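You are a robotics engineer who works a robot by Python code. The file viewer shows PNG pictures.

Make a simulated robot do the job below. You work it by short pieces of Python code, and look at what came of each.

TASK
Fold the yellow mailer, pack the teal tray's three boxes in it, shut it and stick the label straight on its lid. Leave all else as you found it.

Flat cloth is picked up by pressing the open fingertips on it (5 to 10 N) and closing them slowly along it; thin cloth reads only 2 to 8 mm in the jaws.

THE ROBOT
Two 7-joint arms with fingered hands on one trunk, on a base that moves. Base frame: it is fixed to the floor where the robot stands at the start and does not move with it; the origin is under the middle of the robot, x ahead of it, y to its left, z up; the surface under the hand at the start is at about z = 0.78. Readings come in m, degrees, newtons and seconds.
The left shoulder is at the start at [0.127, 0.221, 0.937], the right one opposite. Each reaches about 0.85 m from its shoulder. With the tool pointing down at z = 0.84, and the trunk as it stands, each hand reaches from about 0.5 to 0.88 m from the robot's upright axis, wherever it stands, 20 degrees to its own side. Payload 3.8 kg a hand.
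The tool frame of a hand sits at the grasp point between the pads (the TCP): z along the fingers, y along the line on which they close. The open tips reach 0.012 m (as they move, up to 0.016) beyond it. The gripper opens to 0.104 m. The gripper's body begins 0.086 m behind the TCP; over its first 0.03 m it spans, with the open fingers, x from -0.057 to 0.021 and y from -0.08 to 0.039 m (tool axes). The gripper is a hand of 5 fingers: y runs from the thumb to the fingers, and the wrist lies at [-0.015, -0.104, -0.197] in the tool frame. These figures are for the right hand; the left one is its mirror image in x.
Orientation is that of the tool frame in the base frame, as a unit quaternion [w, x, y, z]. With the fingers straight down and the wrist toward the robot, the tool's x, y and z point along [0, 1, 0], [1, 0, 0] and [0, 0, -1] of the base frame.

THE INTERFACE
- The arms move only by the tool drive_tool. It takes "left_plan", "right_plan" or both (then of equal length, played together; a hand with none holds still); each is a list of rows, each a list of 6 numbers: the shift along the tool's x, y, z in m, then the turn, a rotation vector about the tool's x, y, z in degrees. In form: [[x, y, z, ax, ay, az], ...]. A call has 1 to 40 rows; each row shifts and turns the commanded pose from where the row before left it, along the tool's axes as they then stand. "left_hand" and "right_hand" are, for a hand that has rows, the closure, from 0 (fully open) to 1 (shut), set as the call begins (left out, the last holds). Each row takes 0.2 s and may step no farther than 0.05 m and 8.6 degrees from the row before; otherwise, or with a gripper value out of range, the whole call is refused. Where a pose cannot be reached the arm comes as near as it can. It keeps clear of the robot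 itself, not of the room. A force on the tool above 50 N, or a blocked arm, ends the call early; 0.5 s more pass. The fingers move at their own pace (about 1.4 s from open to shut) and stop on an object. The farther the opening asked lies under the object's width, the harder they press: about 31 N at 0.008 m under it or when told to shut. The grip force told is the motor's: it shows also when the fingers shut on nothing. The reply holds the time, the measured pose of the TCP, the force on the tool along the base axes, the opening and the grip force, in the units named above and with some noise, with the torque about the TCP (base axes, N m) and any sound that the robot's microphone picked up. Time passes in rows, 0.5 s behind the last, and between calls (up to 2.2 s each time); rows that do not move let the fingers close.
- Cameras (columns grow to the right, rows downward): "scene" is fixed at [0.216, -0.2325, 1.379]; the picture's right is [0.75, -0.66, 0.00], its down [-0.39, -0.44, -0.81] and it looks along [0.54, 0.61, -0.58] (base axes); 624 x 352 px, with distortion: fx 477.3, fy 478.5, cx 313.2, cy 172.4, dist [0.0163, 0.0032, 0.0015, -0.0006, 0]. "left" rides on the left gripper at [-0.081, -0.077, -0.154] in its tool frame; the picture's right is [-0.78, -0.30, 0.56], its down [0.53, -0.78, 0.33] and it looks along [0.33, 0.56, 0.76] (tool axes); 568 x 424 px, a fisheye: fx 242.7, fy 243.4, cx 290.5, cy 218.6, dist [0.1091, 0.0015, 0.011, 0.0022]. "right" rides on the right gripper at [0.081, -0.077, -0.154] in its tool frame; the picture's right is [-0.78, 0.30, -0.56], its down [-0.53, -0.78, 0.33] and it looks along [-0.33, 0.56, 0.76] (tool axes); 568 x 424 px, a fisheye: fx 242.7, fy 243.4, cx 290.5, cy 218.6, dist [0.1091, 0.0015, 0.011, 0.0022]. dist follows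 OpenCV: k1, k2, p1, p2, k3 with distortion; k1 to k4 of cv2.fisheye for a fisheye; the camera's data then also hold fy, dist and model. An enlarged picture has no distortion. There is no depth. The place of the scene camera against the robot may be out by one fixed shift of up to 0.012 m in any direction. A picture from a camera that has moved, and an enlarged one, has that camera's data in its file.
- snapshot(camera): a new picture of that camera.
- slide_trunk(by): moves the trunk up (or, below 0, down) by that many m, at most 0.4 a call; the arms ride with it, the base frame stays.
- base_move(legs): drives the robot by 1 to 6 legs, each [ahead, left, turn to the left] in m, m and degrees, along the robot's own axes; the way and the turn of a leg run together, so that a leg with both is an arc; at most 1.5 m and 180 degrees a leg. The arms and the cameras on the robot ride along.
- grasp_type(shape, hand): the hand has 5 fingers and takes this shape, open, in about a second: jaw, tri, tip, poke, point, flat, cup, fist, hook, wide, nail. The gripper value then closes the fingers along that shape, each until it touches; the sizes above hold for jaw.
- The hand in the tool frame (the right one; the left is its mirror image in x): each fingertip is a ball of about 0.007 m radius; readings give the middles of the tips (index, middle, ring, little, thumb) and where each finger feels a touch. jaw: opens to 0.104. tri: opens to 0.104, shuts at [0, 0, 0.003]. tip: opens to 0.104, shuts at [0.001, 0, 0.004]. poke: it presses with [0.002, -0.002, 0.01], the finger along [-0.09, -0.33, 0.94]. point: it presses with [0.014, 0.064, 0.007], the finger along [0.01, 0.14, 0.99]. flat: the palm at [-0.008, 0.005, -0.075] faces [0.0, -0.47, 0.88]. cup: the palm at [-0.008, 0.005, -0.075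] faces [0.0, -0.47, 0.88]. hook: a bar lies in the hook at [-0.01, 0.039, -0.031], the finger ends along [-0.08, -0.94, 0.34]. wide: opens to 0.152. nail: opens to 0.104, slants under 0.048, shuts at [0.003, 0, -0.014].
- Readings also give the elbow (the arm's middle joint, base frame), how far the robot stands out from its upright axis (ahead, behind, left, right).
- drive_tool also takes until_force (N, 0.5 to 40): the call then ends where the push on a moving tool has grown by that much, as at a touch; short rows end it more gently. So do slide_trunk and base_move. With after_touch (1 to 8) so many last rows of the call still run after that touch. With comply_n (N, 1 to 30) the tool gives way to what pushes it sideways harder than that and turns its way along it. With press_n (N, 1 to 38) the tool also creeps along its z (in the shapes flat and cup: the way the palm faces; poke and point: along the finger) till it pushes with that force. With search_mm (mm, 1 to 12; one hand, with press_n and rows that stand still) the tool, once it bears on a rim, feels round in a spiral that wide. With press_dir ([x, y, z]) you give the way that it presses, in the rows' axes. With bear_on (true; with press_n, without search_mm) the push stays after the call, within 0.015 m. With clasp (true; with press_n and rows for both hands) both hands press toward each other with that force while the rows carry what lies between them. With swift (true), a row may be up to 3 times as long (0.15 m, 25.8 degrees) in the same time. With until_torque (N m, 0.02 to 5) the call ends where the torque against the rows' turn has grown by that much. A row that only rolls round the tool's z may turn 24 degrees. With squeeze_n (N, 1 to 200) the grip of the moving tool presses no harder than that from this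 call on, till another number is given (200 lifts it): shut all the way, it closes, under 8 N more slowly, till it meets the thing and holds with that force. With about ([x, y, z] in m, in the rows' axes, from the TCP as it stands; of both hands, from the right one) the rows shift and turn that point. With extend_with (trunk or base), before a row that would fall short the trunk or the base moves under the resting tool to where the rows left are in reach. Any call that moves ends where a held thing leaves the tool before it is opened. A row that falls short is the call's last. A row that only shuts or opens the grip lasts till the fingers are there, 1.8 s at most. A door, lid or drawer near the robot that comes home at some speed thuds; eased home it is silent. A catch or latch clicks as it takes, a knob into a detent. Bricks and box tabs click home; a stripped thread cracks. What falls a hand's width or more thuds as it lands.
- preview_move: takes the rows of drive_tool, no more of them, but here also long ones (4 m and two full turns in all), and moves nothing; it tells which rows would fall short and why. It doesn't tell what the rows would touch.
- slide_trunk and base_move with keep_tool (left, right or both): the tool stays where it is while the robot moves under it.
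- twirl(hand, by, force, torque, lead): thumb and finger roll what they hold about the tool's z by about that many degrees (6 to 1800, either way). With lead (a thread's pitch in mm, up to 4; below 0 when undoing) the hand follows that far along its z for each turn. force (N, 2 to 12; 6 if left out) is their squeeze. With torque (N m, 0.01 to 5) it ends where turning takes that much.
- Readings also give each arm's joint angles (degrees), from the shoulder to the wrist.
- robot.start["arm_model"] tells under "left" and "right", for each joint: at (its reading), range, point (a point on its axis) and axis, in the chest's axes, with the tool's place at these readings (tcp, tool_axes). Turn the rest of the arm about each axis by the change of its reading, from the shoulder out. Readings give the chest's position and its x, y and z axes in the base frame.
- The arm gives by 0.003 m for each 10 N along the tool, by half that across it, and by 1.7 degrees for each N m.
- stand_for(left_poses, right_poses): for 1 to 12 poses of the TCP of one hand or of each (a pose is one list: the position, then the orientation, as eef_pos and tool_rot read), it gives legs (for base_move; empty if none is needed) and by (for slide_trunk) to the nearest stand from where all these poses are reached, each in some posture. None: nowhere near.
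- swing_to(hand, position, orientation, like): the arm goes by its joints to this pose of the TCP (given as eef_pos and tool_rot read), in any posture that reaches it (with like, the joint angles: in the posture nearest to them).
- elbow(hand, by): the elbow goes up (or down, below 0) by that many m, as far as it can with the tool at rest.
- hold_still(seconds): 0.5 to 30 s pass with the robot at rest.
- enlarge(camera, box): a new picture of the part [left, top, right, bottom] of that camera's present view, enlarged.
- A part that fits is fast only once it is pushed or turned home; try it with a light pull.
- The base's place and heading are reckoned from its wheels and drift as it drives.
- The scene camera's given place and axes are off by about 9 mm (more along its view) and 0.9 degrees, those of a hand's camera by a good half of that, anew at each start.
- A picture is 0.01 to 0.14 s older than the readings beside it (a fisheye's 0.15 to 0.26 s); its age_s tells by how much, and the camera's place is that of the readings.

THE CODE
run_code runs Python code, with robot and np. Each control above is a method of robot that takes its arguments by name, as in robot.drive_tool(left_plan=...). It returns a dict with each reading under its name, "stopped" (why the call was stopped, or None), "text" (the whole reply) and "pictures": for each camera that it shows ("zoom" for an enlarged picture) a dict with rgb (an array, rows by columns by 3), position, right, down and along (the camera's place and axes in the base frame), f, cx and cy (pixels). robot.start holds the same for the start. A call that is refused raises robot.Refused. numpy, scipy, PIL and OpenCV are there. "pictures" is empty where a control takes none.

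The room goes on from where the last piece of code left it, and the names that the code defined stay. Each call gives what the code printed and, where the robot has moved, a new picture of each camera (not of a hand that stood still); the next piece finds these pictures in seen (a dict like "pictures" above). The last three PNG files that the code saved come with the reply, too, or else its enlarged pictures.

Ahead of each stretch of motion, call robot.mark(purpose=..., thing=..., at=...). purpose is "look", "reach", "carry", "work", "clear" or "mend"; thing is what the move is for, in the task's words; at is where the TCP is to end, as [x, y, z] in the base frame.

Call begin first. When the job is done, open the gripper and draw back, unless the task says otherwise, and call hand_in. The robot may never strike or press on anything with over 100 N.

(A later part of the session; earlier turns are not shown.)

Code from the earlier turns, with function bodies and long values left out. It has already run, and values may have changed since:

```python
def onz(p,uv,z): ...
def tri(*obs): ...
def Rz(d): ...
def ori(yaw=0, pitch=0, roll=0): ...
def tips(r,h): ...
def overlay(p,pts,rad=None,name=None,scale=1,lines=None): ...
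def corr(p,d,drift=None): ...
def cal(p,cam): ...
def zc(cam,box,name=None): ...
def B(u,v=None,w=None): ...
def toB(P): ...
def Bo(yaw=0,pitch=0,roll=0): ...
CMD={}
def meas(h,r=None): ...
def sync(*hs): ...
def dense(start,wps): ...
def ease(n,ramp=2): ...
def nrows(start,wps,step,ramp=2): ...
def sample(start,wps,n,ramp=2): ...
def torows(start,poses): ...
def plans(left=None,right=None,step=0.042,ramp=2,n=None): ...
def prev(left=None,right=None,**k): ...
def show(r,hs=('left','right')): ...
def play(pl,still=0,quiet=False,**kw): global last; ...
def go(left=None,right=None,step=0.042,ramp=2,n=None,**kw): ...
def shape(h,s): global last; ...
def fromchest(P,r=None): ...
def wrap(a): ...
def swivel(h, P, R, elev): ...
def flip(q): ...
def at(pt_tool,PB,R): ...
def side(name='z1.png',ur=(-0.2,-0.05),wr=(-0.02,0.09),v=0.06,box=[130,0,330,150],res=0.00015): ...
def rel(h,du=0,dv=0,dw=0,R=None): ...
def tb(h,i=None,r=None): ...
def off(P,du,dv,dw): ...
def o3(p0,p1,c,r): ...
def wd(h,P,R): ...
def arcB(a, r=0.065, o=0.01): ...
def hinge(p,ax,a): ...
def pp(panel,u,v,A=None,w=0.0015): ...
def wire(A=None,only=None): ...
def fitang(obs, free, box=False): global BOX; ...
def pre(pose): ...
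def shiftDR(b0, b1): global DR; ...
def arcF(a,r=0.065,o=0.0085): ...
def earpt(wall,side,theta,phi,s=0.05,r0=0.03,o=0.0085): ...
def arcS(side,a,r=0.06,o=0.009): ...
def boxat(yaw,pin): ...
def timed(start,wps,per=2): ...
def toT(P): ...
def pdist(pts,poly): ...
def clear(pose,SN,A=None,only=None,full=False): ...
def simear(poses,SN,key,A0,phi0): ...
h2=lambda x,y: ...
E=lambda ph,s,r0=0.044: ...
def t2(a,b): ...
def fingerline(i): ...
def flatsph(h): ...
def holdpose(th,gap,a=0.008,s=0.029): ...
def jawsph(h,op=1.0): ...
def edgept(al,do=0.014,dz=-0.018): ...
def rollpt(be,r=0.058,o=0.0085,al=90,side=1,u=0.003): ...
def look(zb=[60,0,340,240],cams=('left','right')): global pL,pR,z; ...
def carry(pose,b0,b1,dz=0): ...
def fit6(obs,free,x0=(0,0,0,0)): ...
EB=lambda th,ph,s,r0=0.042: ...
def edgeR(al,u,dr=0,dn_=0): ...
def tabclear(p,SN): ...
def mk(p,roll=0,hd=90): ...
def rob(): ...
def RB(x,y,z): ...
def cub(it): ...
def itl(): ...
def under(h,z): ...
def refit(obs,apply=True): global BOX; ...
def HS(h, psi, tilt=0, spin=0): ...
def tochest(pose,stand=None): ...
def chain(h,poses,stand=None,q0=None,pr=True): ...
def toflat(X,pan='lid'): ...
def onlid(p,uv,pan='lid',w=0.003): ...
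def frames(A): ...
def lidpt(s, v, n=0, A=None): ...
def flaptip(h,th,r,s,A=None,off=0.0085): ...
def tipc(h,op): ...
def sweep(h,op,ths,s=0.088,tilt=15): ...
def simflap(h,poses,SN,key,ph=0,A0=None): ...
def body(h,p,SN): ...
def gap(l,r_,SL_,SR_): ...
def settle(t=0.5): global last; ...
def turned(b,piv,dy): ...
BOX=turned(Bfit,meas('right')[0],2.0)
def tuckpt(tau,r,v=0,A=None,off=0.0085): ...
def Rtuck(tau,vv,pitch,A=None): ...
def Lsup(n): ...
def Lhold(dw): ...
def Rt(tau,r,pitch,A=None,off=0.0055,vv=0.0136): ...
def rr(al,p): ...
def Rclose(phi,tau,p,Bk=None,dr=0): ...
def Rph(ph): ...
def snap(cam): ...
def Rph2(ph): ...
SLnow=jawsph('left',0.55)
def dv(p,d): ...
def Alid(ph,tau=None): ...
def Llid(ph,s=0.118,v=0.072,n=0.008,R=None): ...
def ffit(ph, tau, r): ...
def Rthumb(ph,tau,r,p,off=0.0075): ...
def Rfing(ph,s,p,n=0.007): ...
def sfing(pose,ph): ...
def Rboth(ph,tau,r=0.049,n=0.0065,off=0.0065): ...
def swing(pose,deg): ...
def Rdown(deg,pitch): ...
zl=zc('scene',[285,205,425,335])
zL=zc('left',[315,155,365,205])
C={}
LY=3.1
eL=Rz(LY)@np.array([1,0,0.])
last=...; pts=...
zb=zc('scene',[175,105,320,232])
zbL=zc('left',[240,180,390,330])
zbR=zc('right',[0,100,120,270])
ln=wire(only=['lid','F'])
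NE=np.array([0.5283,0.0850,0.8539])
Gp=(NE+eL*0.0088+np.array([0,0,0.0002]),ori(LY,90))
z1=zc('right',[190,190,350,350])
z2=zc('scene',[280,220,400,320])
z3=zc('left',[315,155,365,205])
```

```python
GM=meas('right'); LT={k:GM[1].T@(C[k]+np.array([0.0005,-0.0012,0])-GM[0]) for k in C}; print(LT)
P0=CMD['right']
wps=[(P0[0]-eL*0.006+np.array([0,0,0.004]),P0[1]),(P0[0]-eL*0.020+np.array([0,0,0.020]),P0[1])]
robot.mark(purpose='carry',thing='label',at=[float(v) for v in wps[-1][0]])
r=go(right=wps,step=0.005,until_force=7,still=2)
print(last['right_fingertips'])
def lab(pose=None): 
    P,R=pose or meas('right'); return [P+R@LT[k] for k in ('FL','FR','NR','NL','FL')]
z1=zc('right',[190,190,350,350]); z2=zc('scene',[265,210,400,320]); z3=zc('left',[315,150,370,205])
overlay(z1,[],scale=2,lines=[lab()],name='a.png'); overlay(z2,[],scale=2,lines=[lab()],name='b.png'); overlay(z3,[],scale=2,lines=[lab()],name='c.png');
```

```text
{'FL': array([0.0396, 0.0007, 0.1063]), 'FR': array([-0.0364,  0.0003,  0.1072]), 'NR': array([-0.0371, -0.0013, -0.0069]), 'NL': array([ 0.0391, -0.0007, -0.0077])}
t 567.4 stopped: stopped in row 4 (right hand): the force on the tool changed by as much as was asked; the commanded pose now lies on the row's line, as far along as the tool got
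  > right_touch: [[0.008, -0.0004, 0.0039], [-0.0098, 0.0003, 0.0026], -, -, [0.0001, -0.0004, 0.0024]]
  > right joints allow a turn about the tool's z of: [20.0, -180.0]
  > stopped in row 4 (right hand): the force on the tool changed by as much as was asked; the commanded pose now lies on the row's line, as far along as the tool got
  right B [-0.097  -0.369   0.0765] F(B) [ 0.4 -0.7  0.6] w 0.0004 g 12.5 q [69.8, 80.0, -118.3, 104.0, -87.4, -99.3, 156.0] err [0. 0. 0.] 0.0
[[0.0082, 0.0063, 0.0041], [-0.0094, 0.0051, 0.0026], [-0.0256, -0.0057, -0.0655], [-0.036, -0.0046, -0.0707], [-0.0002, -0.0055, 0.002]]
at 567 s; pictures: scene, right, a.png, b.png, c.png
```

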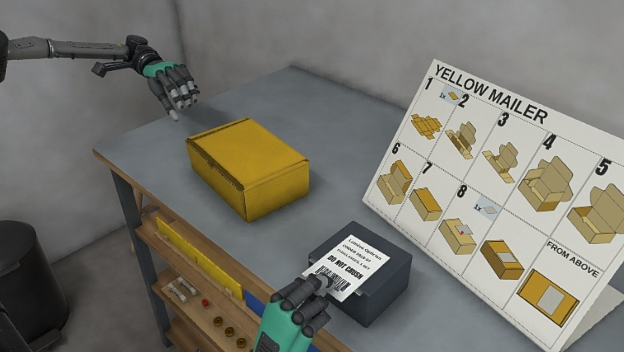

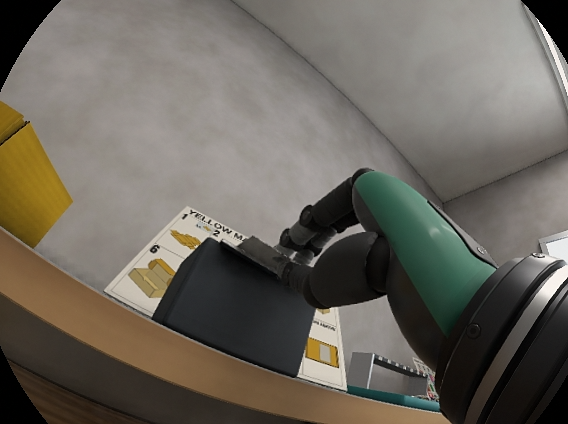

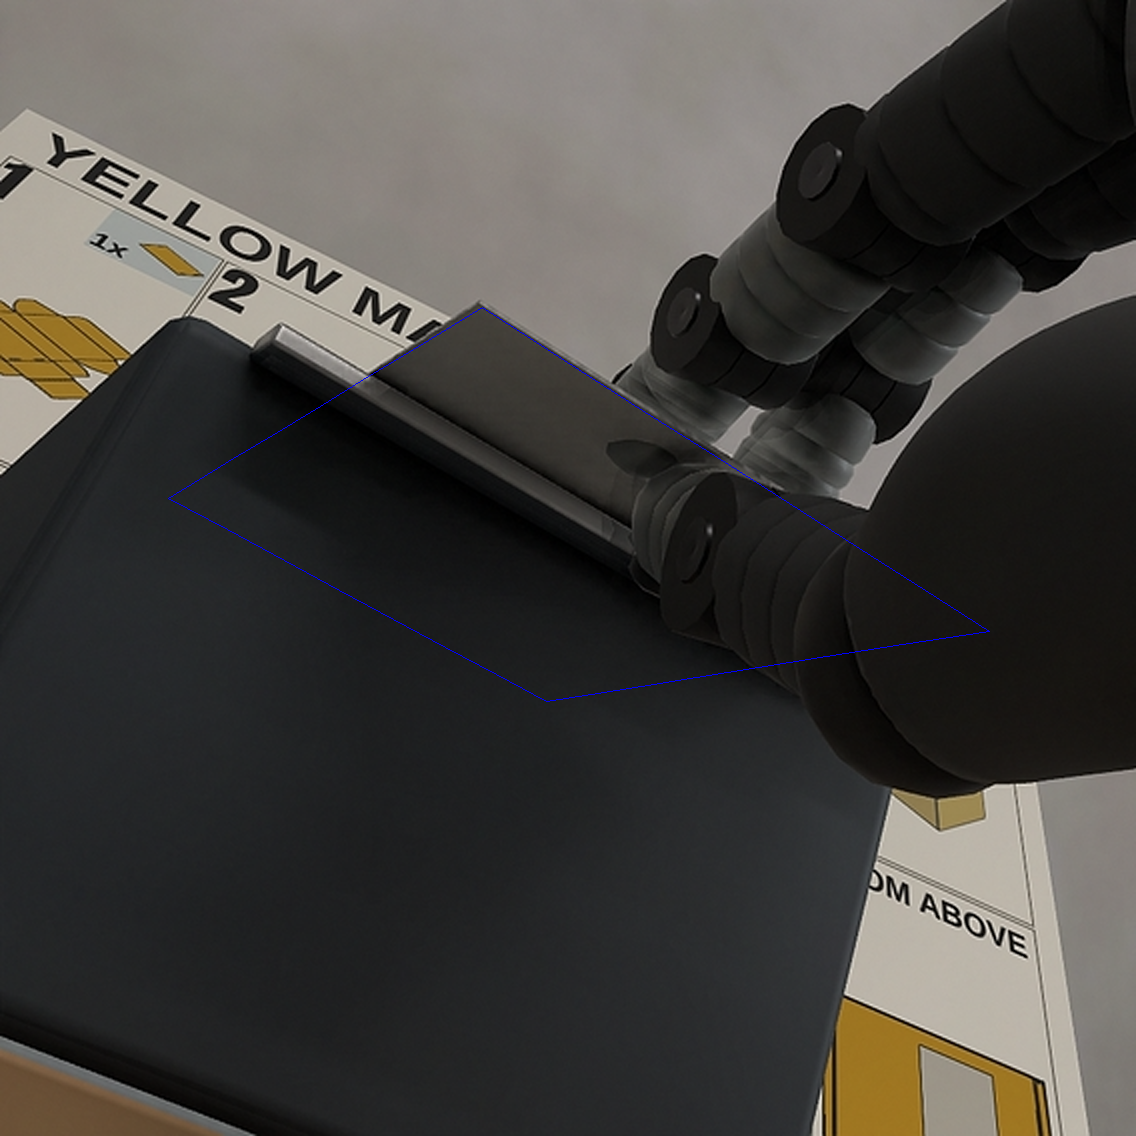

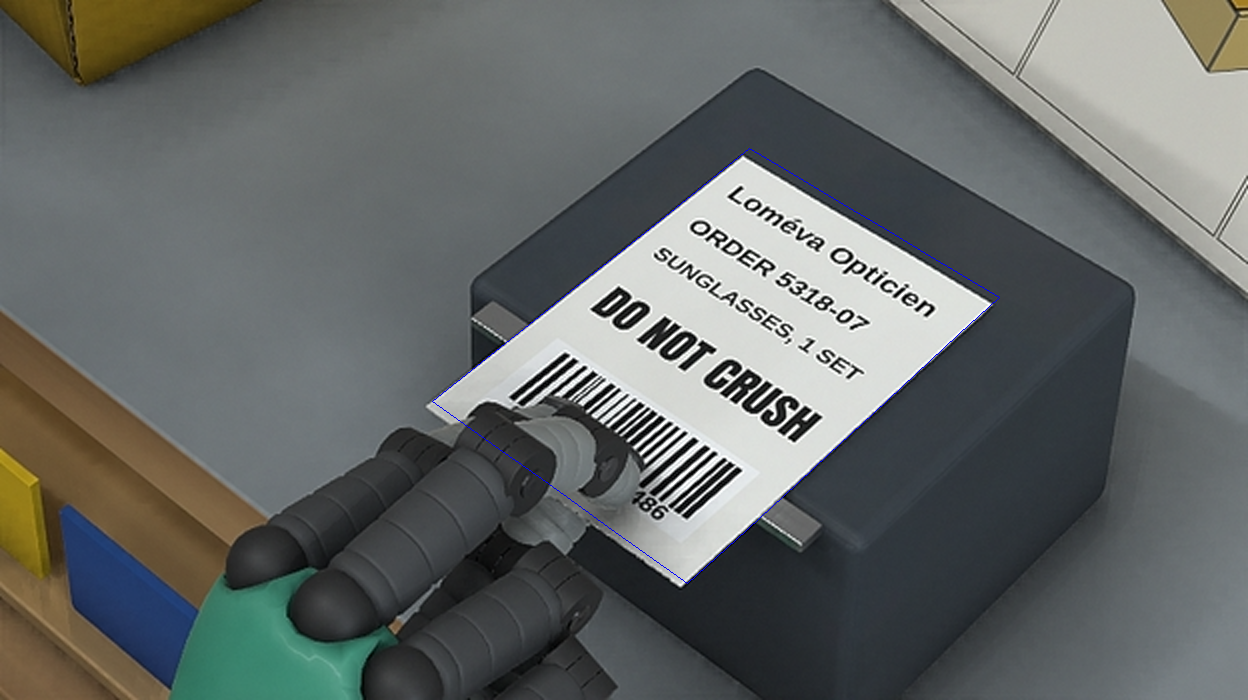

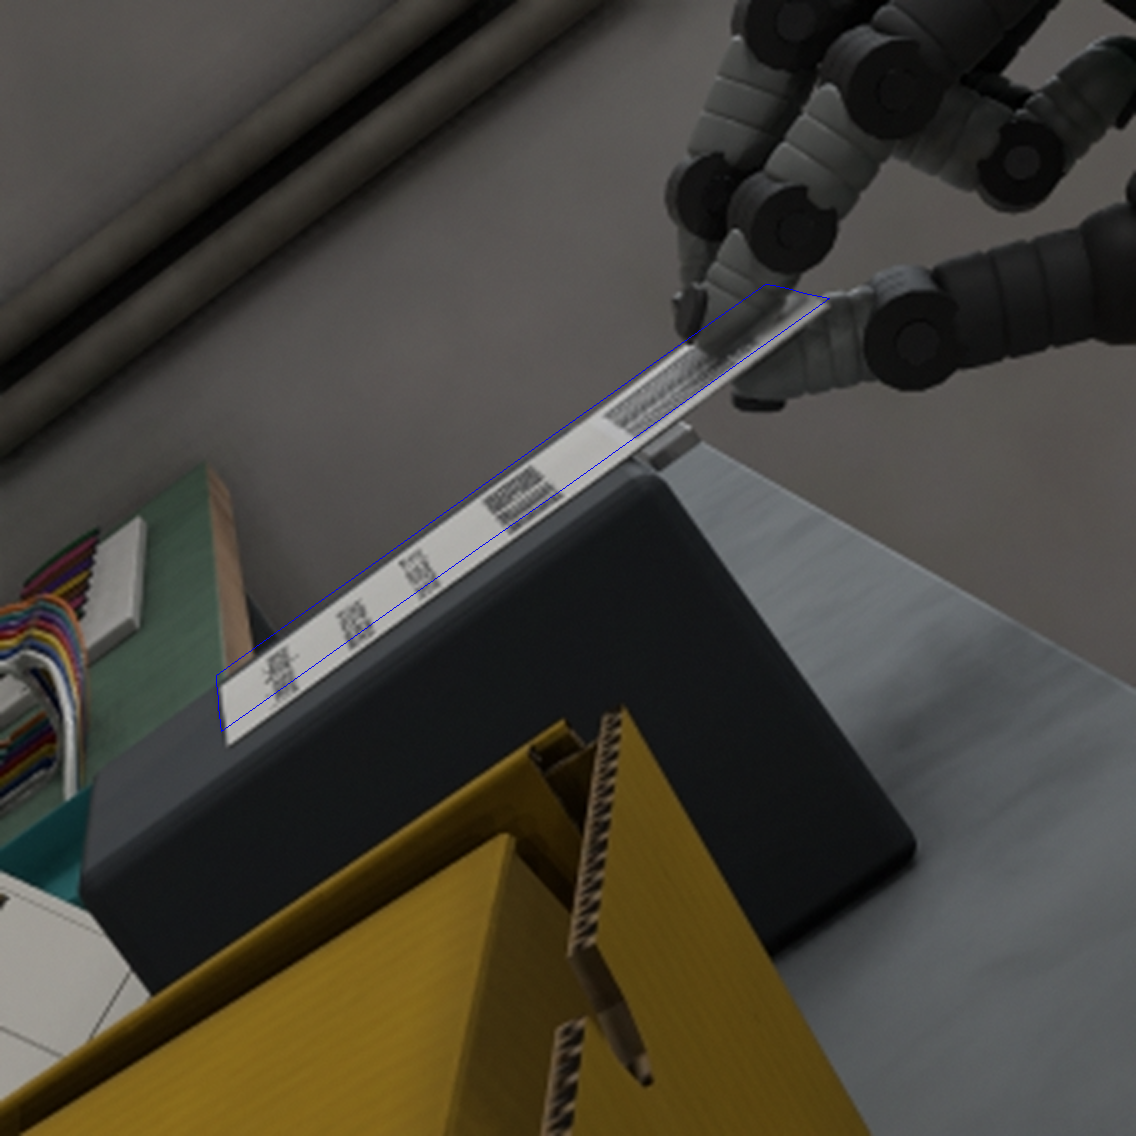

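```python
P0=CMD['right']
wps=[(P0[0]-eL*0.006+np.array([0,0,0.015]),P0[1]),(P0[0]-eL*0.008+np.array([0,0.012,0.055]),P0[1])]
r=go(right=wps,step=0.014,still=2)
z1=zc('right',[170,170,350,350]); z2=zc('scene',[265,170,400,300]); z3=zc('left',[300,130,370,200])
overlay(z1,[],scale=2,lines=[lab()],name='a.png'); overlay(z2,[],scale=2,lines=[lab()],name='b.png'); overlay(z3,[],scale=2,lines=[lab()],name='c.png');
```

```text
t 569.2 stopped: None
  > left_mean force: [0.21, 0.05, -0.65]
  > right_mean force: [0.16, 0.3, 0.06]
  > right_touch: [[0.0076, 0.0003, 0.0041], [-0.0099, 0.0008, 0.0018], -, -, [0.0, 0.0003, 0.0024]]
  > right joints allow a turn about the tool's z of: [30.0, -180.0]
  right B [-0.1054 -0.3573  0.1302] F(B) [-0.7  0.5 -0.3] w 0.0004 g 11.7 q [72.4, 89.2, -114.7, 115.8, -89.4, -92.3, 152.7] err [ 0.4  0.8 -1.3] 0.4
at 569 s; pictures: scene, right, a.png, b.png, c.png
```

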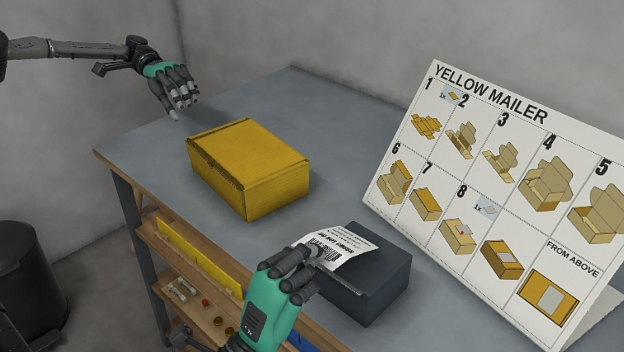

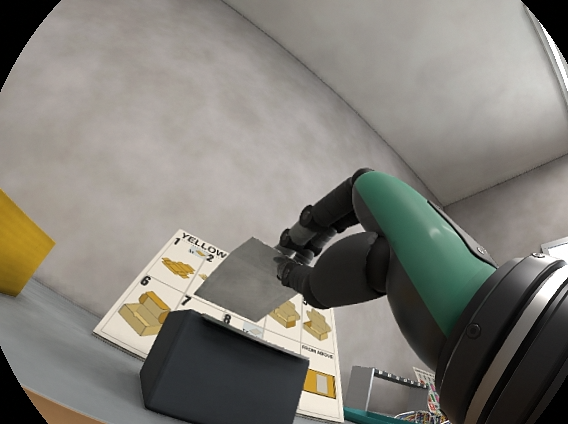

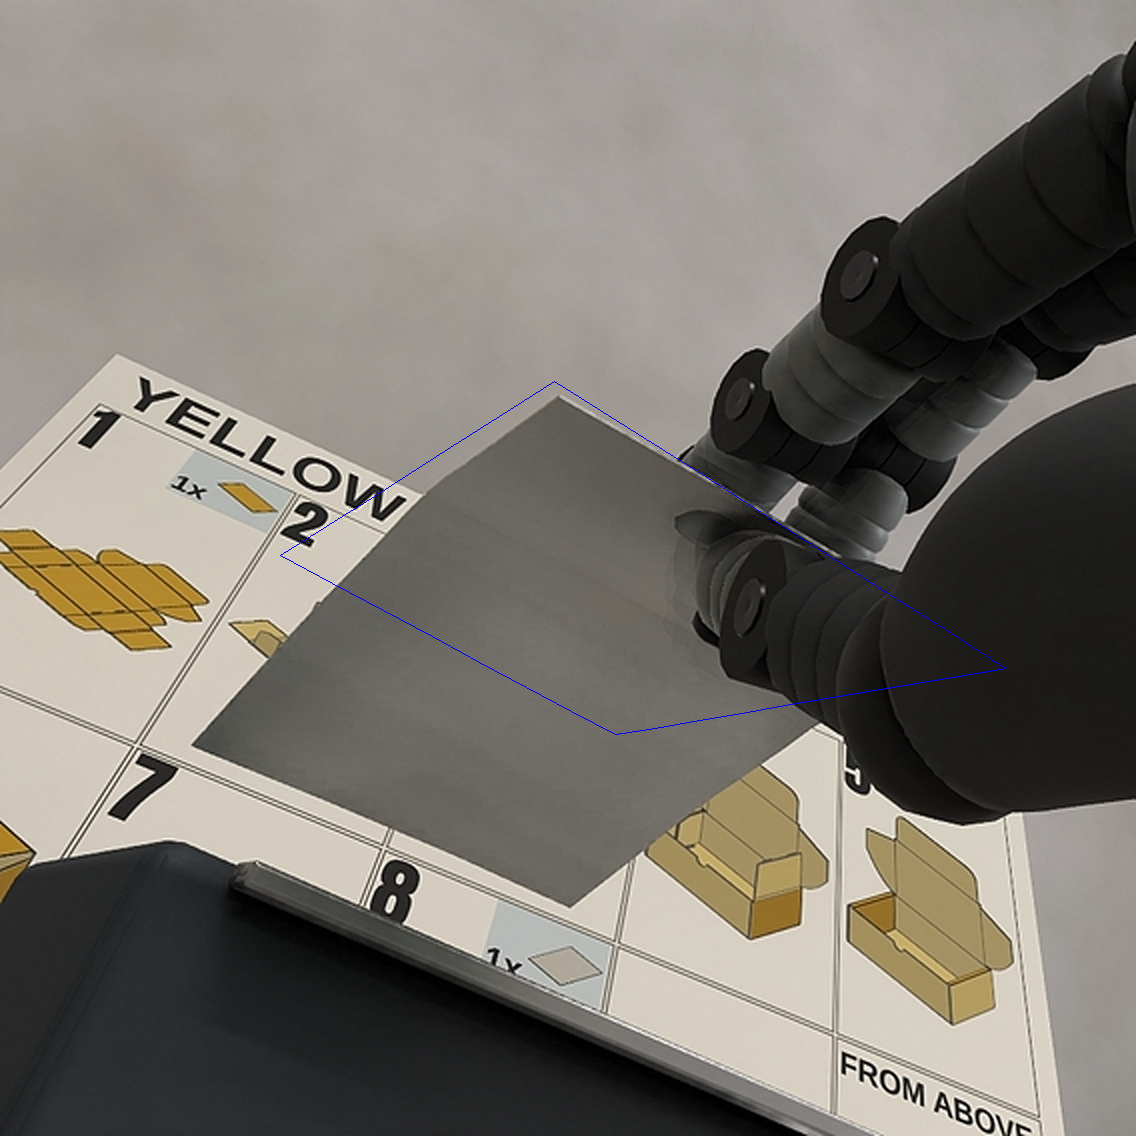

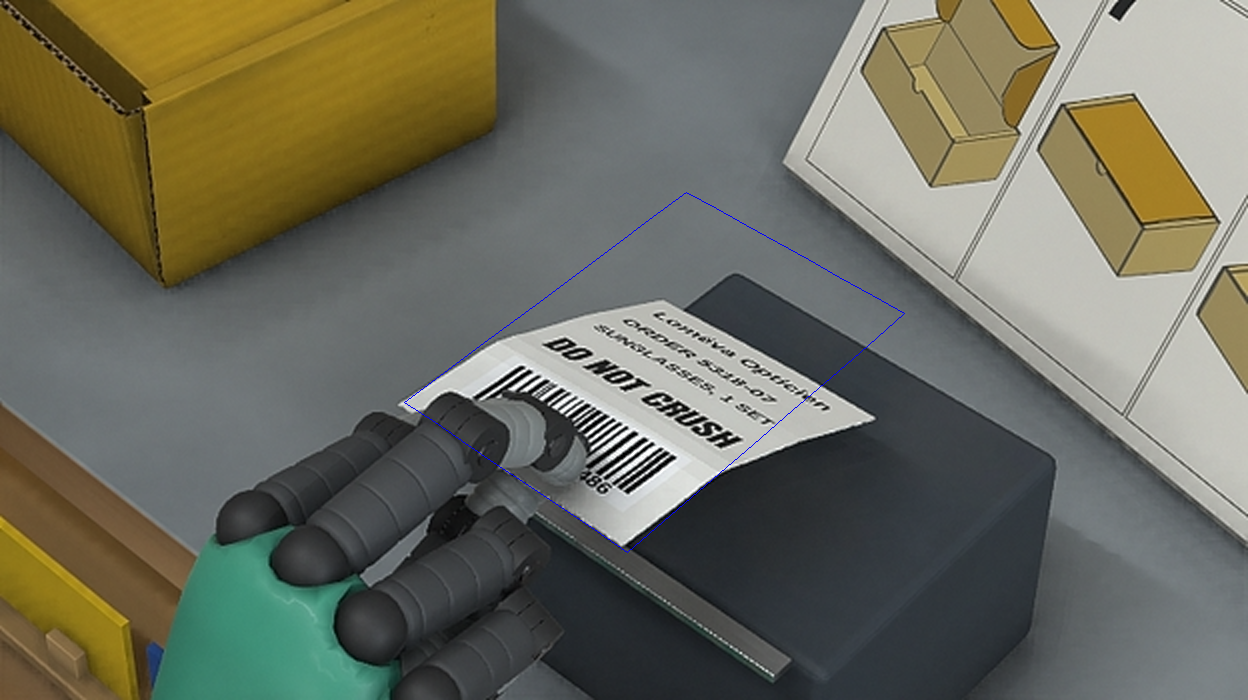

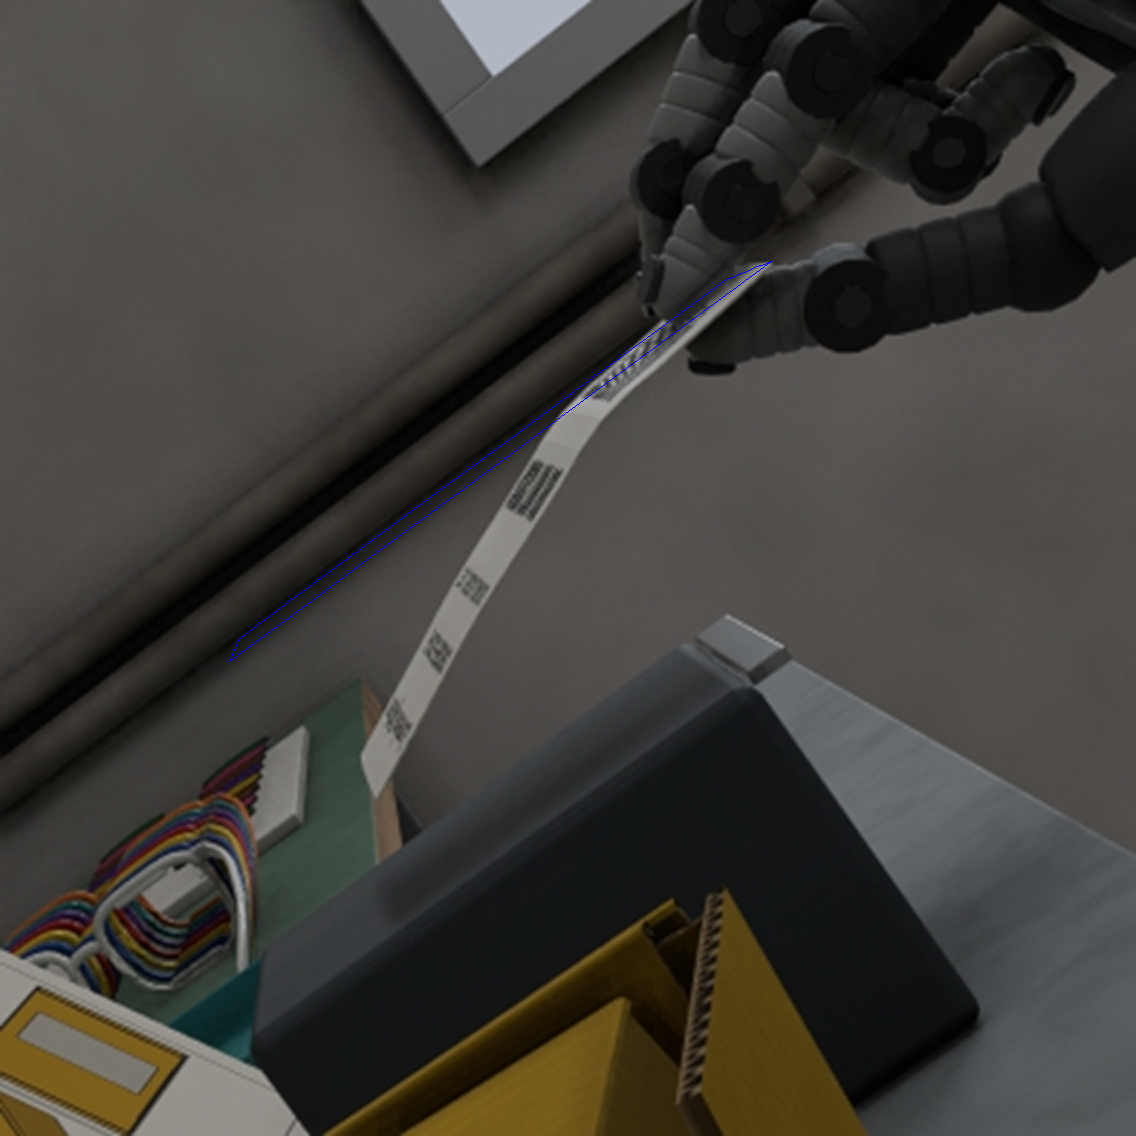

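```python
GM=meas('right'); W={}
for k,ob in {'FL':[(z1,(192,745)),(z2,(662,300)),(z3,(376,796))],'FR':[(z1,(571,907)),(z2,(876,419)),(z3,(361,758))],'HL':[(z1,(425,493)),(z2,(497,340)),(z3,(605,415))],'NL':[(z1,(558,397)),(z2,(398,404)),(z3,(770,264))],'NR':[(z2,(623,547)),(z3,(728,276))]}.items():
    X,e=tri(*[(p,h2(*uv)) for p,uv in ob]); W[k]=X; print(k,X,e,'tool',GM[1].T@(X-GM[0]))
print(np.linalg.norm(W['FL']-W['FR']),np.linalg.norm(W['FL']-W['HL']),np.linalg.norm(W['NL']-W['HL']))
refit([(zb,h2(626,652),'botFR'),(zb,h2(961,488),'botBR'),(zb,h2(319,357),'botFL'),(zb,h2(403,306),'nL'),(zb,h2(437,340),'nR'),(zbL,h2(969,745),'botFL'),(zbL,h2(753,166),'nL'),(zbL,h2(755,136),'nR')])
print(BOX)
for k,uv in {'lidFL':(326,197),'lidBL':(634,79),'lidBR':(947,296),'wallBR':(963,305),'wallBL':(634,68)}.items(): print(k,toB(onz(zb,h2(*uv),0.78+0.0815)))
print('lidFR',toB(tri((zb,h2(609,450)),(zbL,h2(728,91)))[0]),'lidFL',toB(tri((zb,h2(326,197)),(zbL,h2(673,360)))[0]))
```

```text
FL [0.621  0.141  0.8749] [0.001, 0.0011, 0.001] tool [ 0.0391 -0.0352  0.0985]
FR [0.6272 0.0657 0.8764] [0.0007, 0.001, 0.0011] tool [-0.0364 -0.0337  0.1004]
HL [0.5516 0.1374 0.9051] [0.0014, 0.0012, 0.0005] tool [ 0.0395 -0.0051  0.029 ]
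NL [0.5146 0.1347 0.9086] [0.0014, 0.0015, 0.001] tool [ 0.039  -0.0016 -0.0081]
NR [0.5198 0.0604 0.9093] [0.0003, 0.0003] tool [-0.0356 -0.0009 -0.0072]
0.07559287706136639 0.0757467775911827 0.03728128725386817
shift [ 2.4319 -1.5906 -0.7854] res [0.7 0.9 2.9 1.1 0.9 0.7 0.1 0.5]
{'c': array([0.6603, 0.4427, 0.78  ]), 'yaw': np.float64(-5.2503908250652636)}
lidFL [-0.0668  0.0929  0.0815]
lidBL [0.0712 0.0971 0.0815]
lidBR [ 0.0739 -0.1049  0.0815]
wallBR [ 0.0748 -0.1129  0.0815]
wallBL [0.0761 0.1048 0.0815]
lidFR [-0.0629 -0.0998  0.0754] lidFL [-0.0652  0.0978  0.078 ]
at 569 s; pictures: none, as the robot has not moved
```

```python
HT=np.array([0.0015,-0.0048,0.0295]); LM=0.076; UF=0.063; VL=-0.020; WL=0.0808
def Rlab(p,th,dw=0,yaw=-0.3,roll=0.8,uf=None,vl=None):
    uf=UF if uf is None else uf; vl=VL if vl is None else vl
    H=(uf-LM*np.cos(np.radians(th)),vl,WL+dw+LM*np.sin(np.radians(th))); return at(HT,H,Bo(yaw,p,roll))
SRt=jawsph('right',0.0); SLp=jawsph('left',0.38)
Rhov=Rlab(85,27.5,0.014)
KL=[(85,27.5),(78,22),(70,15),(62,7),(55,0.3)]
for k in KL:
    w=Rlab(*k); print(k,np.round(toB(w[0]),4),clear(w,SRt,None,only=['lid','F','tuck']))
sync('right','left')
wr=[(np.array([0.545,0.17,0.925]),ori(1,89)),(np.array([0.585,0.28,0.935]),ori(-2,87)),(Rhov[0]+np.array([-0.008,-0.05,0.012]),Bo(0,85.5,0.6)),Rhov]
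def Lpress(u,v,w,hd=-80,p=1.0): return (B(u,v,w),Bo(hd,p))
Lhov=Lpress(0.03,0.02,0.165,-80,8)
wl=[(B(-0.02,0.15,0.15),Bo(-85,33)),(B(0.015,0.08,0.17),Bo(-82,18)),Lhov]
pl=plans(left=wl,right=wr,step=0.035)
for l,r_ in zip(pl['left'],pl['right']): print(np.round(toB(r_[0]),3),wd('right',*r_),'far',np.round(toB(r_[0]+r_[1]@np.array([0,-0.035,0.1])),3),'L',np.round(toB(l[0]),3),wd('left',*l),clear(l,SLnow,None,only=['lid','L','L1'])[:2],gap(l,r_,SLp,SRt))
LP1=Lpress(0.025,VL,0.0915); print('press gap',gap(LP1,Rlab(55,0),SLp,SRt),wd('left',*LP1))
r=robot.preview_move(left_plan=torows(CMD['left'],pl['left']+[Lhov]*5+sample(Lhov,[LP1],4)),right_plan=torows(CMD['right'],pl['right']+[Rlab(*k) for k in KL]+[Rlab(*KL[-1])]*4)); print(r['text'])
```

```text
(85, 27.5) [-0.0334 -0.0215  0.1232] ('F', 6.7, 'T1.8', [-168, -19, -5])
(78, 22) [-0.0353 -0.0215  0.1201] ('F', 11.4, 'T1.6', [-172, -20, -2])
(70, 15) [-0.0365 -0.0216  0.115 ] ('F', 13.9, 'T1.4', [-174, -20, 3])
(62, 7) [-0.0362 -0.0216  0.1081] ('lid', 11.8, 'T0.0', [266, -22, -20])
(55, 0.3) [-0.0344 -0.0217  0.102 ] ('lid', 6.0, 'T0.0', [265, -22, -14])
[-0.101 -0.346  0.133] 0.375 far [-0.003 -0.332  0.098] L [-0.047  0.193  0.11 ] 0.609 ('L1', 63.0) 0.474
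[-0.098 -0.324  0.138] 0.365 far [ 0.001 -0.311  0.102] L [-0.041  0.184  0.121] 0.606 ('L1', 64.4) 0.446
[-0.092 -0.29   0.144] 0.354 far [ 0.007 -0.279  0.107] L [-0.032  0.17   0.136] 0.602 ('L1', 69.2) 0.404
[-0.084 -0.257  0.148] 0.349 far [ 0.015 -0.247  0.111] L [-0.022  0.154  0.148] 0.601 ('L1', 72.5) 0.362
[-0.075 -0.223  0.152] 0.349 far [ 0.023 -0.215  0.113] L [-0.013  0.138  0.156] 0.6 ('L1', 66.8) 0.32
[-0.066 -0.19   0.154] 0.355 far [ 0.033 -0.183  0.115] L [-0.003  0.121  0.162] 0.602 ('L1', 64.1) 0.27
[-0.057 -0.156  0.155] 0.365 far [ 0.041 -0.151  0.114] L [0.006 0.103 0.167] 0.604 ('L1', 64.0) 0.22
[-0.047 -0.123  0.153] 0.381 far [ 0.05  -0.12   0.112] L [0.014 0.084 0.17 ] 0.607 ('L1', 65.8) 0.169
[-0.039 -0.089  0.151] 0.4 far [ 0.058 -0.088  0.109] L [0.02  0.063 0.17 ] 0.61 ('L1', 68.4) 0.117
[-0.035 -0.055  0.146] 0.42 far [ 0.062 -0.055  0.103] L [0.026 0.042 0.168] 0.614 ('lid', 69.7) 0.072
[-0.034 -0.033  0.141] 0.435 far [ 0.063 -0.032  0.097] L [0.029 0.027 0.166] 0.617 ('lid', 69.2) 0.052
[-0.033 -0.021  0.137] 0.443 far [ 0.063 -0.021  0.094] L [0.03  0.02  0.165] 0.619 ('lid', 68.5) 0.049
press gap 0.039 0.622
every row is in reach
left fingertips at the last pose, as now bent (base frame): [[0.681, 0.385, 0.868], [0.698, 0.386, 0.868], [0.715, 0.387, 0.872], [0.729, 0.388, 0.883], [0.681, 0.457, 0.867]]
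right fingertips at the last pose, as now bent (base frame): [[0.632, 0.431, 0.882], [0.63, 0.413, 0.884], [0.566, 0.404, 0.915], [0.561, 0.392, 0.917], [0.624, 0.424, 0.875]]
at 569 s; pictures: scene
```

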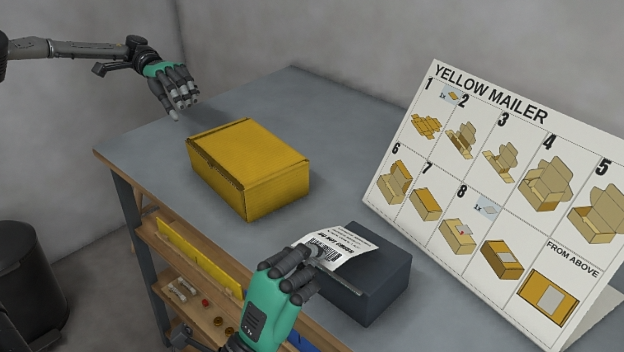

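```python
Rhov=Rlab(80,31.7,0.012)
wr=[(np.array([0.545,0.17,0.928]),ori(1,88)),(np.array([0.585,0.28,0.942]),ori(-2,85)),(Rhov[0]+np.array([-0.010,-0.055,0.012]),Bo(0,81,0.6)),Rhov]
Lhov=Lpress(0.036,0.04,0.165,-78,10)
wl=[(B(-0.02,0.155,0.145),Bo(-84,34)),(B(0.018,0.09,0.168),Bo(-80,19)),Lhov]
pl=plans(left=wl,right=wr,step=0.03)
print(min(gap(l,r_,SLp,SRt) for l,r_ in zip(pl['left'],pl['right'])))
r=robot.preview_move(left_plan=torows(CMD['left'],pl['left']),right_plan=torows(CMD['right'],pl['right'])); print(r['text'])
if 'every row is in reach' in r['text']:
    robot.mark(purpose='carry',thing='label',at=[float(v) for v in Rhov[0]])
    r=play(pl,still=3,left_hand=0.62)
    print(last['left_fingertips'],last['right_fingertips'])
    z1=zc('right',[130,170,350,390]); z2=zc('scene',[175,95,320,222]); z3=zc('left',[200,130,460,390])
    tg=[B(u,v,WL) for u,v in [(UF,VL+0.038),(UF,VL-0.038),(UF-0.114,VL-0.038),(UF-0.114,VL+0.038),(UF,VL+0.038)]]
    ln=wire(only=['lid'])+[tg]
    overlay(z1,[],scale=2,lines=ln,name='a.png'); overlay(z2,[],scale=2,lines=ln,name='b.png'); overlay(z3,[],scale=2,lines=ln,name='c.png')
```

```text
0.056
every row is in reach
left fingertips at the last pose, as now bent (base frame): [[0.699, 0.443, 0.946], [0.716, 0.445, 0.946], [0.733, 0.447, 0.951], [0.746, 0.451, 0.961], [0.696, 0.515, 0.935]]
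right fingertips at the last pose, as now bent (base frame): [[0.635, 0.431, 0.925], [0.633, 0.413, 0.926], [0.562, 0.405, 0.928], [0.556, 0.393, 0.929], [0.631, 0.423, 0.916]]
t 572.7 stopped: None
  > left_mean force: [0.11, -0.02, 0.16]
  > right_mean force: [0.03, 0.02, 0.0]
  > right_touch: [[0.0081, 0.0003, 0.0042], [-0.0097, -0.0005, 0.0025], -, -, [0.0, 0.0001, 0.0029]]
  > left joints allow a turn about the tool's z of: [0.0, -50.0]
  > right joints allow a turn about the tool's z of: [120.0, -300.0]
  left B [0.0357 0.0385 0.1645] F(B) [-0.1 -1.   0. ] w 0.0401 g 0.1 q [113.7, 2.0, -124.4, 25.6, -8.5, 72.1, 102.0] err [-0.3 -1.5 -0.5] 0.4
  right B [-0.0291 -0.0239  0.1419] F(B) [-0.7 -0.5 -0.7] w 0.0004 g 11.8 q [75.5, 30.5, -100.1, 104.3, -55.6, -98.0, 104.4] err [ 0.8 -2.4 -0.7] 0.6
[[-0.0062, 0.0254, 0.0036], [0.0113, 0.0272, 0.0034], [0.0279, 0.027, -0.0001], [0.0408, 0.0285, -0.0127], [0.0001, -0.0277, 0.0022]] [[0.0072, 0.0041, 0.0039], [-0.0094, 0.0051, 0.0026], [-0.0256, -0.0057, -0.0655], [-0.036, -0.0046, -0.0707], [-0.0002, -0.0055, 0.002]]
at 573 s; pictures: scene, right, left, a.png, b.png, c.png
```

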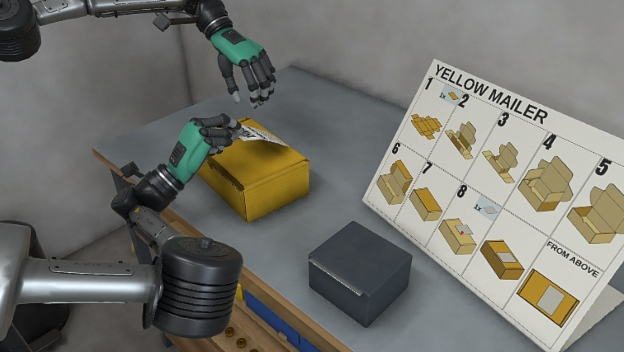

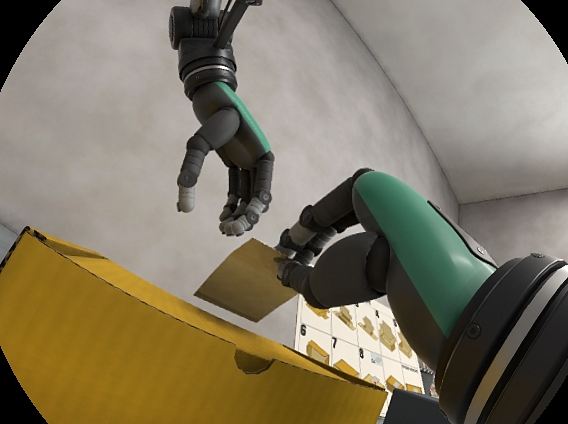

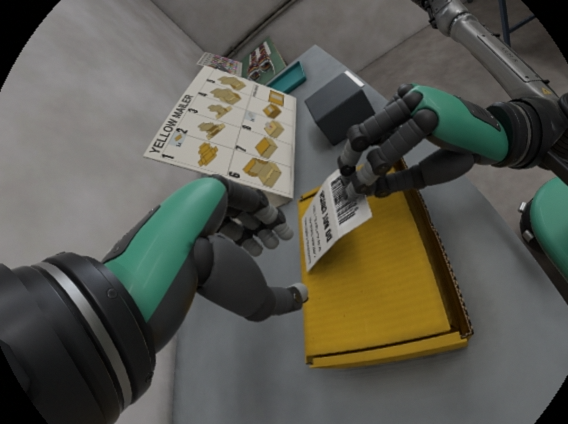

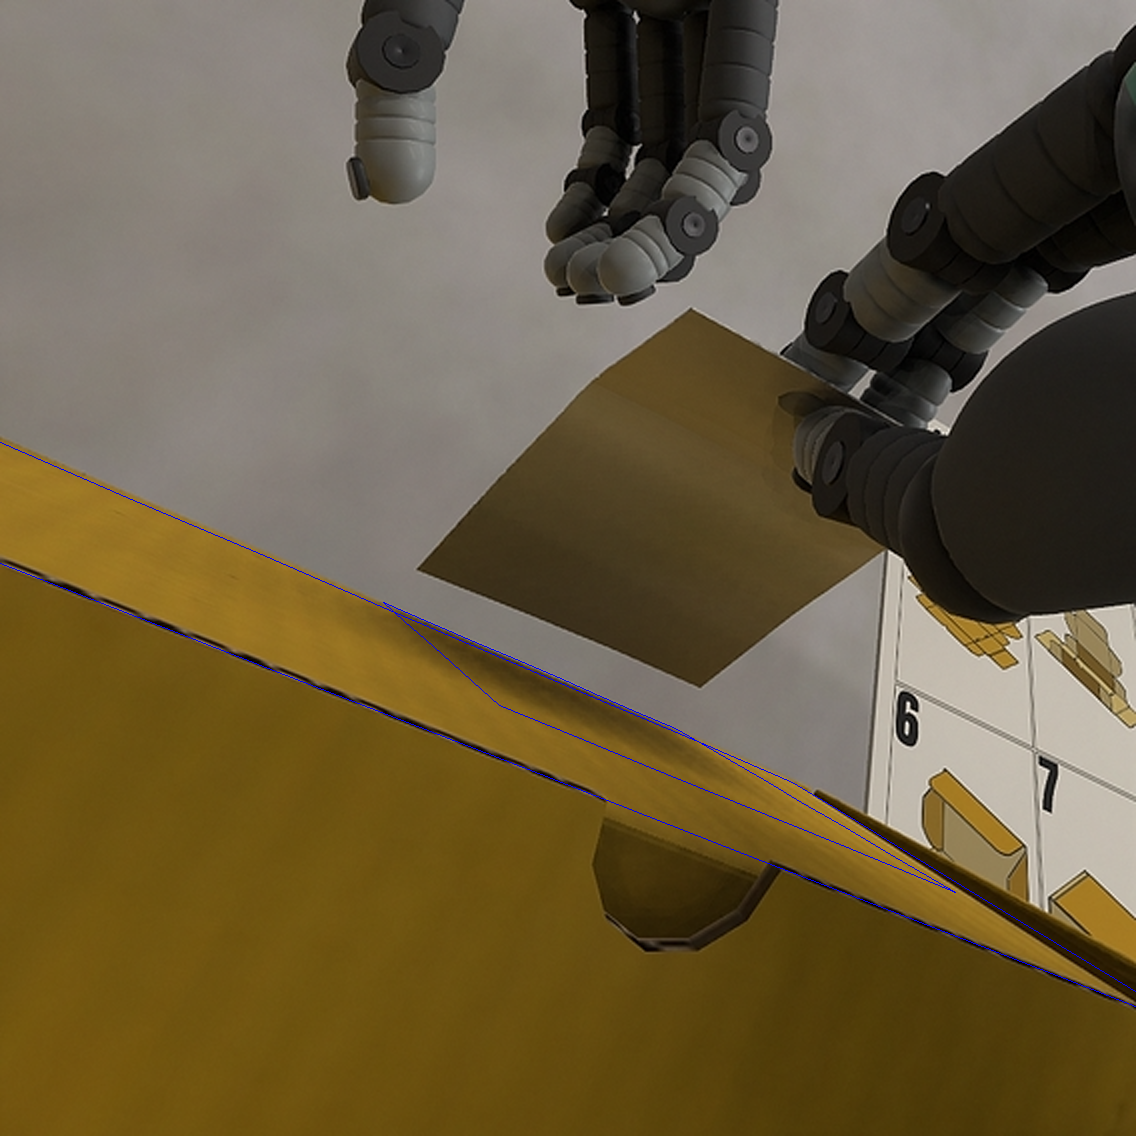

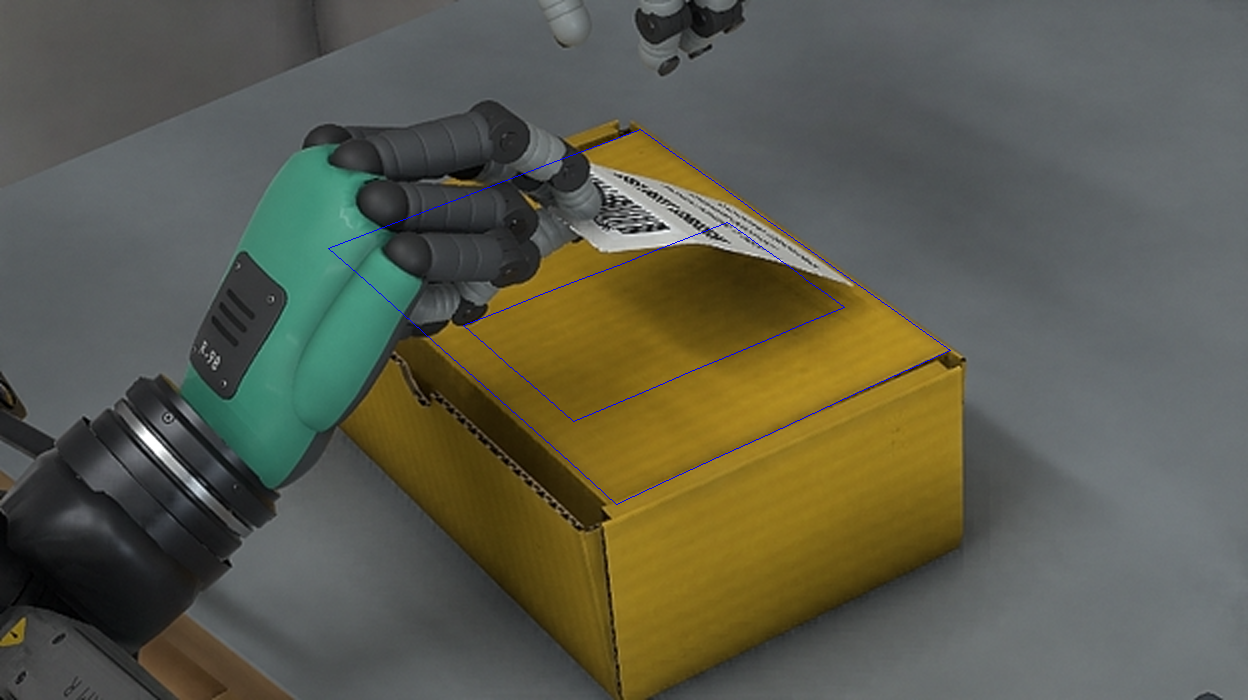

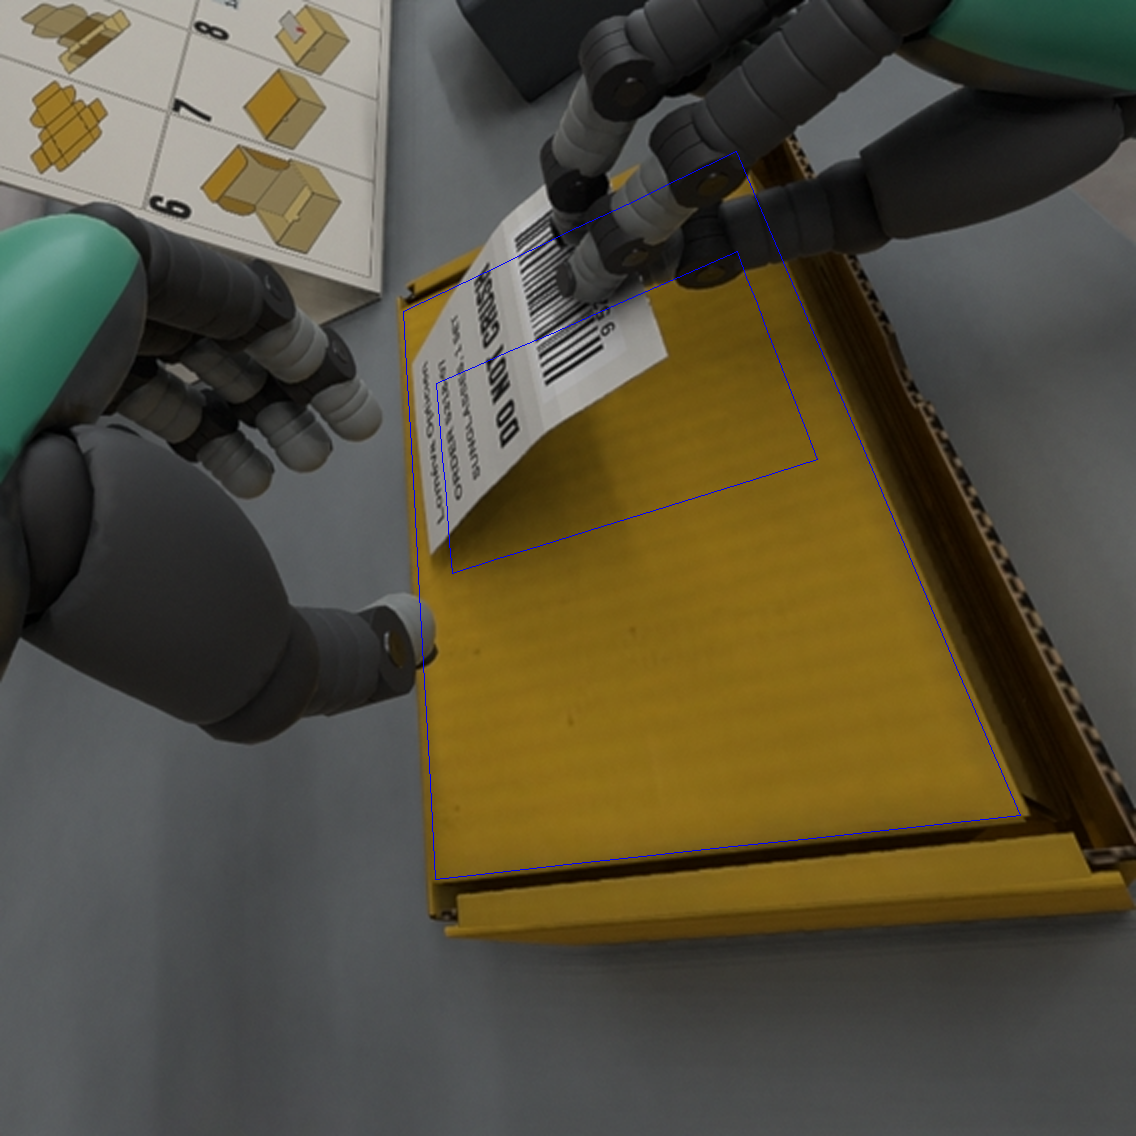

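```python
GM=meas('right'); W={}
for k,ob in {'FL':[(z1,(417,569)),(z3,(432,553))],'FR':[(z1,(700,687)),(z2,(854,287)),(z3,(413,362))],'HL':[(z1,(600,377)),(z3,(543,435))],'NL':[(z1,(691,309)),(z3,(667,356))]}.items():
    X,e=tri(*[(p,h2(*uv)) for p,uv in ob]); W[k]=X; print(k,toB(X),e,'tool',GM[1].T@(X-GM[0]))
Rm=Rz(-BOX['yaw'])@GM[1]; print('hand x axis in box frame',Rm[:,0],'yaw',np.degrees(np.arctan2(-Rm[0,0],Rm[1,0])),'roll',np.degrees(np.arcsin(Rm[2,0])))
d=toB(W['FL'])-toB(W['NL']); print('side edge yaw',np.degrees(np.arctan2(d[1],d[0])))
d=toB(W['FL'])-toB(W['FR']); print('far edge yaw',np.degrees(np.arctan2(-d[0],d[1])))
# lid edges as the left camera sees them
for nm,a,b in [('back',(429,914),(397,299)),('left',(440,884),(1024,819)),('front',(1026,815),(800,293))]:
    A_=toB(onz(z3,h2(*a),0.78+0.080)); B_=toB(onz(z3,h2(*b),0.78+0.080)); d=A_-B_; print(nm,A_,B_,np.degrees(np.arctan2(d[1],d[0])))
```

```text
FL [0.0645 0.0144 0.0896] [0.0006, 0.0006] tool [ 0.039  -0.0358  0.1007]
FR [ 0.0654 -0.062   0.0913] [0.001, 0.0009, 0.0011] tool [-0.0373 -0.0332  0.1023]
HL [0.0016 0.0144 0.1326] [0.0005, 0.0005] tool [ 0.0386 -0.0043  0.0314]
NL [-0.0353  0.014   0.1423] [0.0008, 0.0008] tool [ 0.0378 -0.0011 -0.0066]
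hand x axis in box frame [0.0136 0.9999 0.009 ] yaw -0.7773857488744003 roll 0.513615034669695
side edge yaw 0.19748954796658633
far edge yaw 0.739711236691501
back [0.0794 0.1106 0.08  ] [ 0.0795 -0.1101  0.08  ] 90.0330400499744
left [0.0753 0.104  0.08  ] [-0.0624  0.1036  0.08  ] 0.16322702051437837
front [-0.063   0.1029  0.08  ] [-0.0628 -0.0344  0.08  ] 90.06052575425751
at 573 s; pictures: none, as the robot has not moved
```

```python
HT=np.array([0.0007,-0.0043,0.031])
kw=dict(yaw=-0.65,roll=1.6,vl=-0.0178)
wps=[Rlab(80,33.9,0.004,uf=0.0635,**kw),Rlab(79,32.5,0.0005,uf=0.0635,**kw),Rlab(74,25,0.0005,uf=0.0635,**kw),Rlab(68,17,0.0005,uf=0.063,**kw),Rlab(61.5,8.5,0.0005,uf=0.0627,**kw),Rlab(55,0.5,0.0005,uf=0.0624,**kw)]
for w in wps: print(np.round(toB(w[0]),4),clear(w,SRt,None,only=['lid','F','tuck'])[:3],gap(meas('left'),w,SLp,SRt))
robot.mark(purpose='carry',thing='label',at=[float(v) for v in wps[-1][0]])
r=go(right=wps,step=0.007,still=3)
z1=zc('right',[130,170,350,390]); z2=zc('scene',[175,95,320,222]); z3=zc('left',[270,150,440,320])
tg=[B(u,v,WL) for u,v in [(0.0643,VL+0.038),(0.0643,VL-0.038),(0.0643-0.114,VL-0.038),(0.0643-0.114,VL+0.038),(0.0643,VL+0.038)]]
ln=[tg]
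overlay(z1,[],scale=2,lines=ln,name='a.png'); overlay(z2,[],scale=2,lines=ln,name='b.png'); overlay(z3,[],scale=2,lines=ln,name='c.png');
```

```text
[-0.0294 -0.0184  0.1368] ('F', 23.6, 'T2.0') 0.055
[-0.0302 -0.0184  0.1322] ('F', 20.8, 'T1.8') 0.057
[-0.034  -0.0185  0.1261] ('F', 20.8, 'T1.6') 0.063
[-0.0368 -0.0186  0.1191] ('F', 19.5, 'T1.4') 0.068
[-0.0377 -0.0187  0.1111] ('lid', 14.8, 'T0.0') 0.072
[-0.0365 -0.0188  0.1032] ('lid', 7.3, 'T0.0') 0.073
t 578.2 stopped: None
  > left_mean force: [-0.04, 0.1, -0.09]
  > right_mean force: [0.03, 0.11, -0.38]
  > right_touch: [[0.0078, -0.0022, 0.0039], [-0.01, 0.0011, 0.0025], -, -, [0.0001, -0.0011, 0.0026]]
  > right joints allow a turn about the tool's z of: [110.0, -120.0]
  right B [-0.0349 -0.0209  0.1035] F(B) [-0.4 -0.3 -0.3] w 0.0004 g 12.2 q [74.4, 32.7, -91.8, 113.3, -30.1, -93.7, 97.2] err [ 1.6 -2.   0.3] 0.5
at 578 s; pictures: scene, right, a.png, b.png, c.png
```

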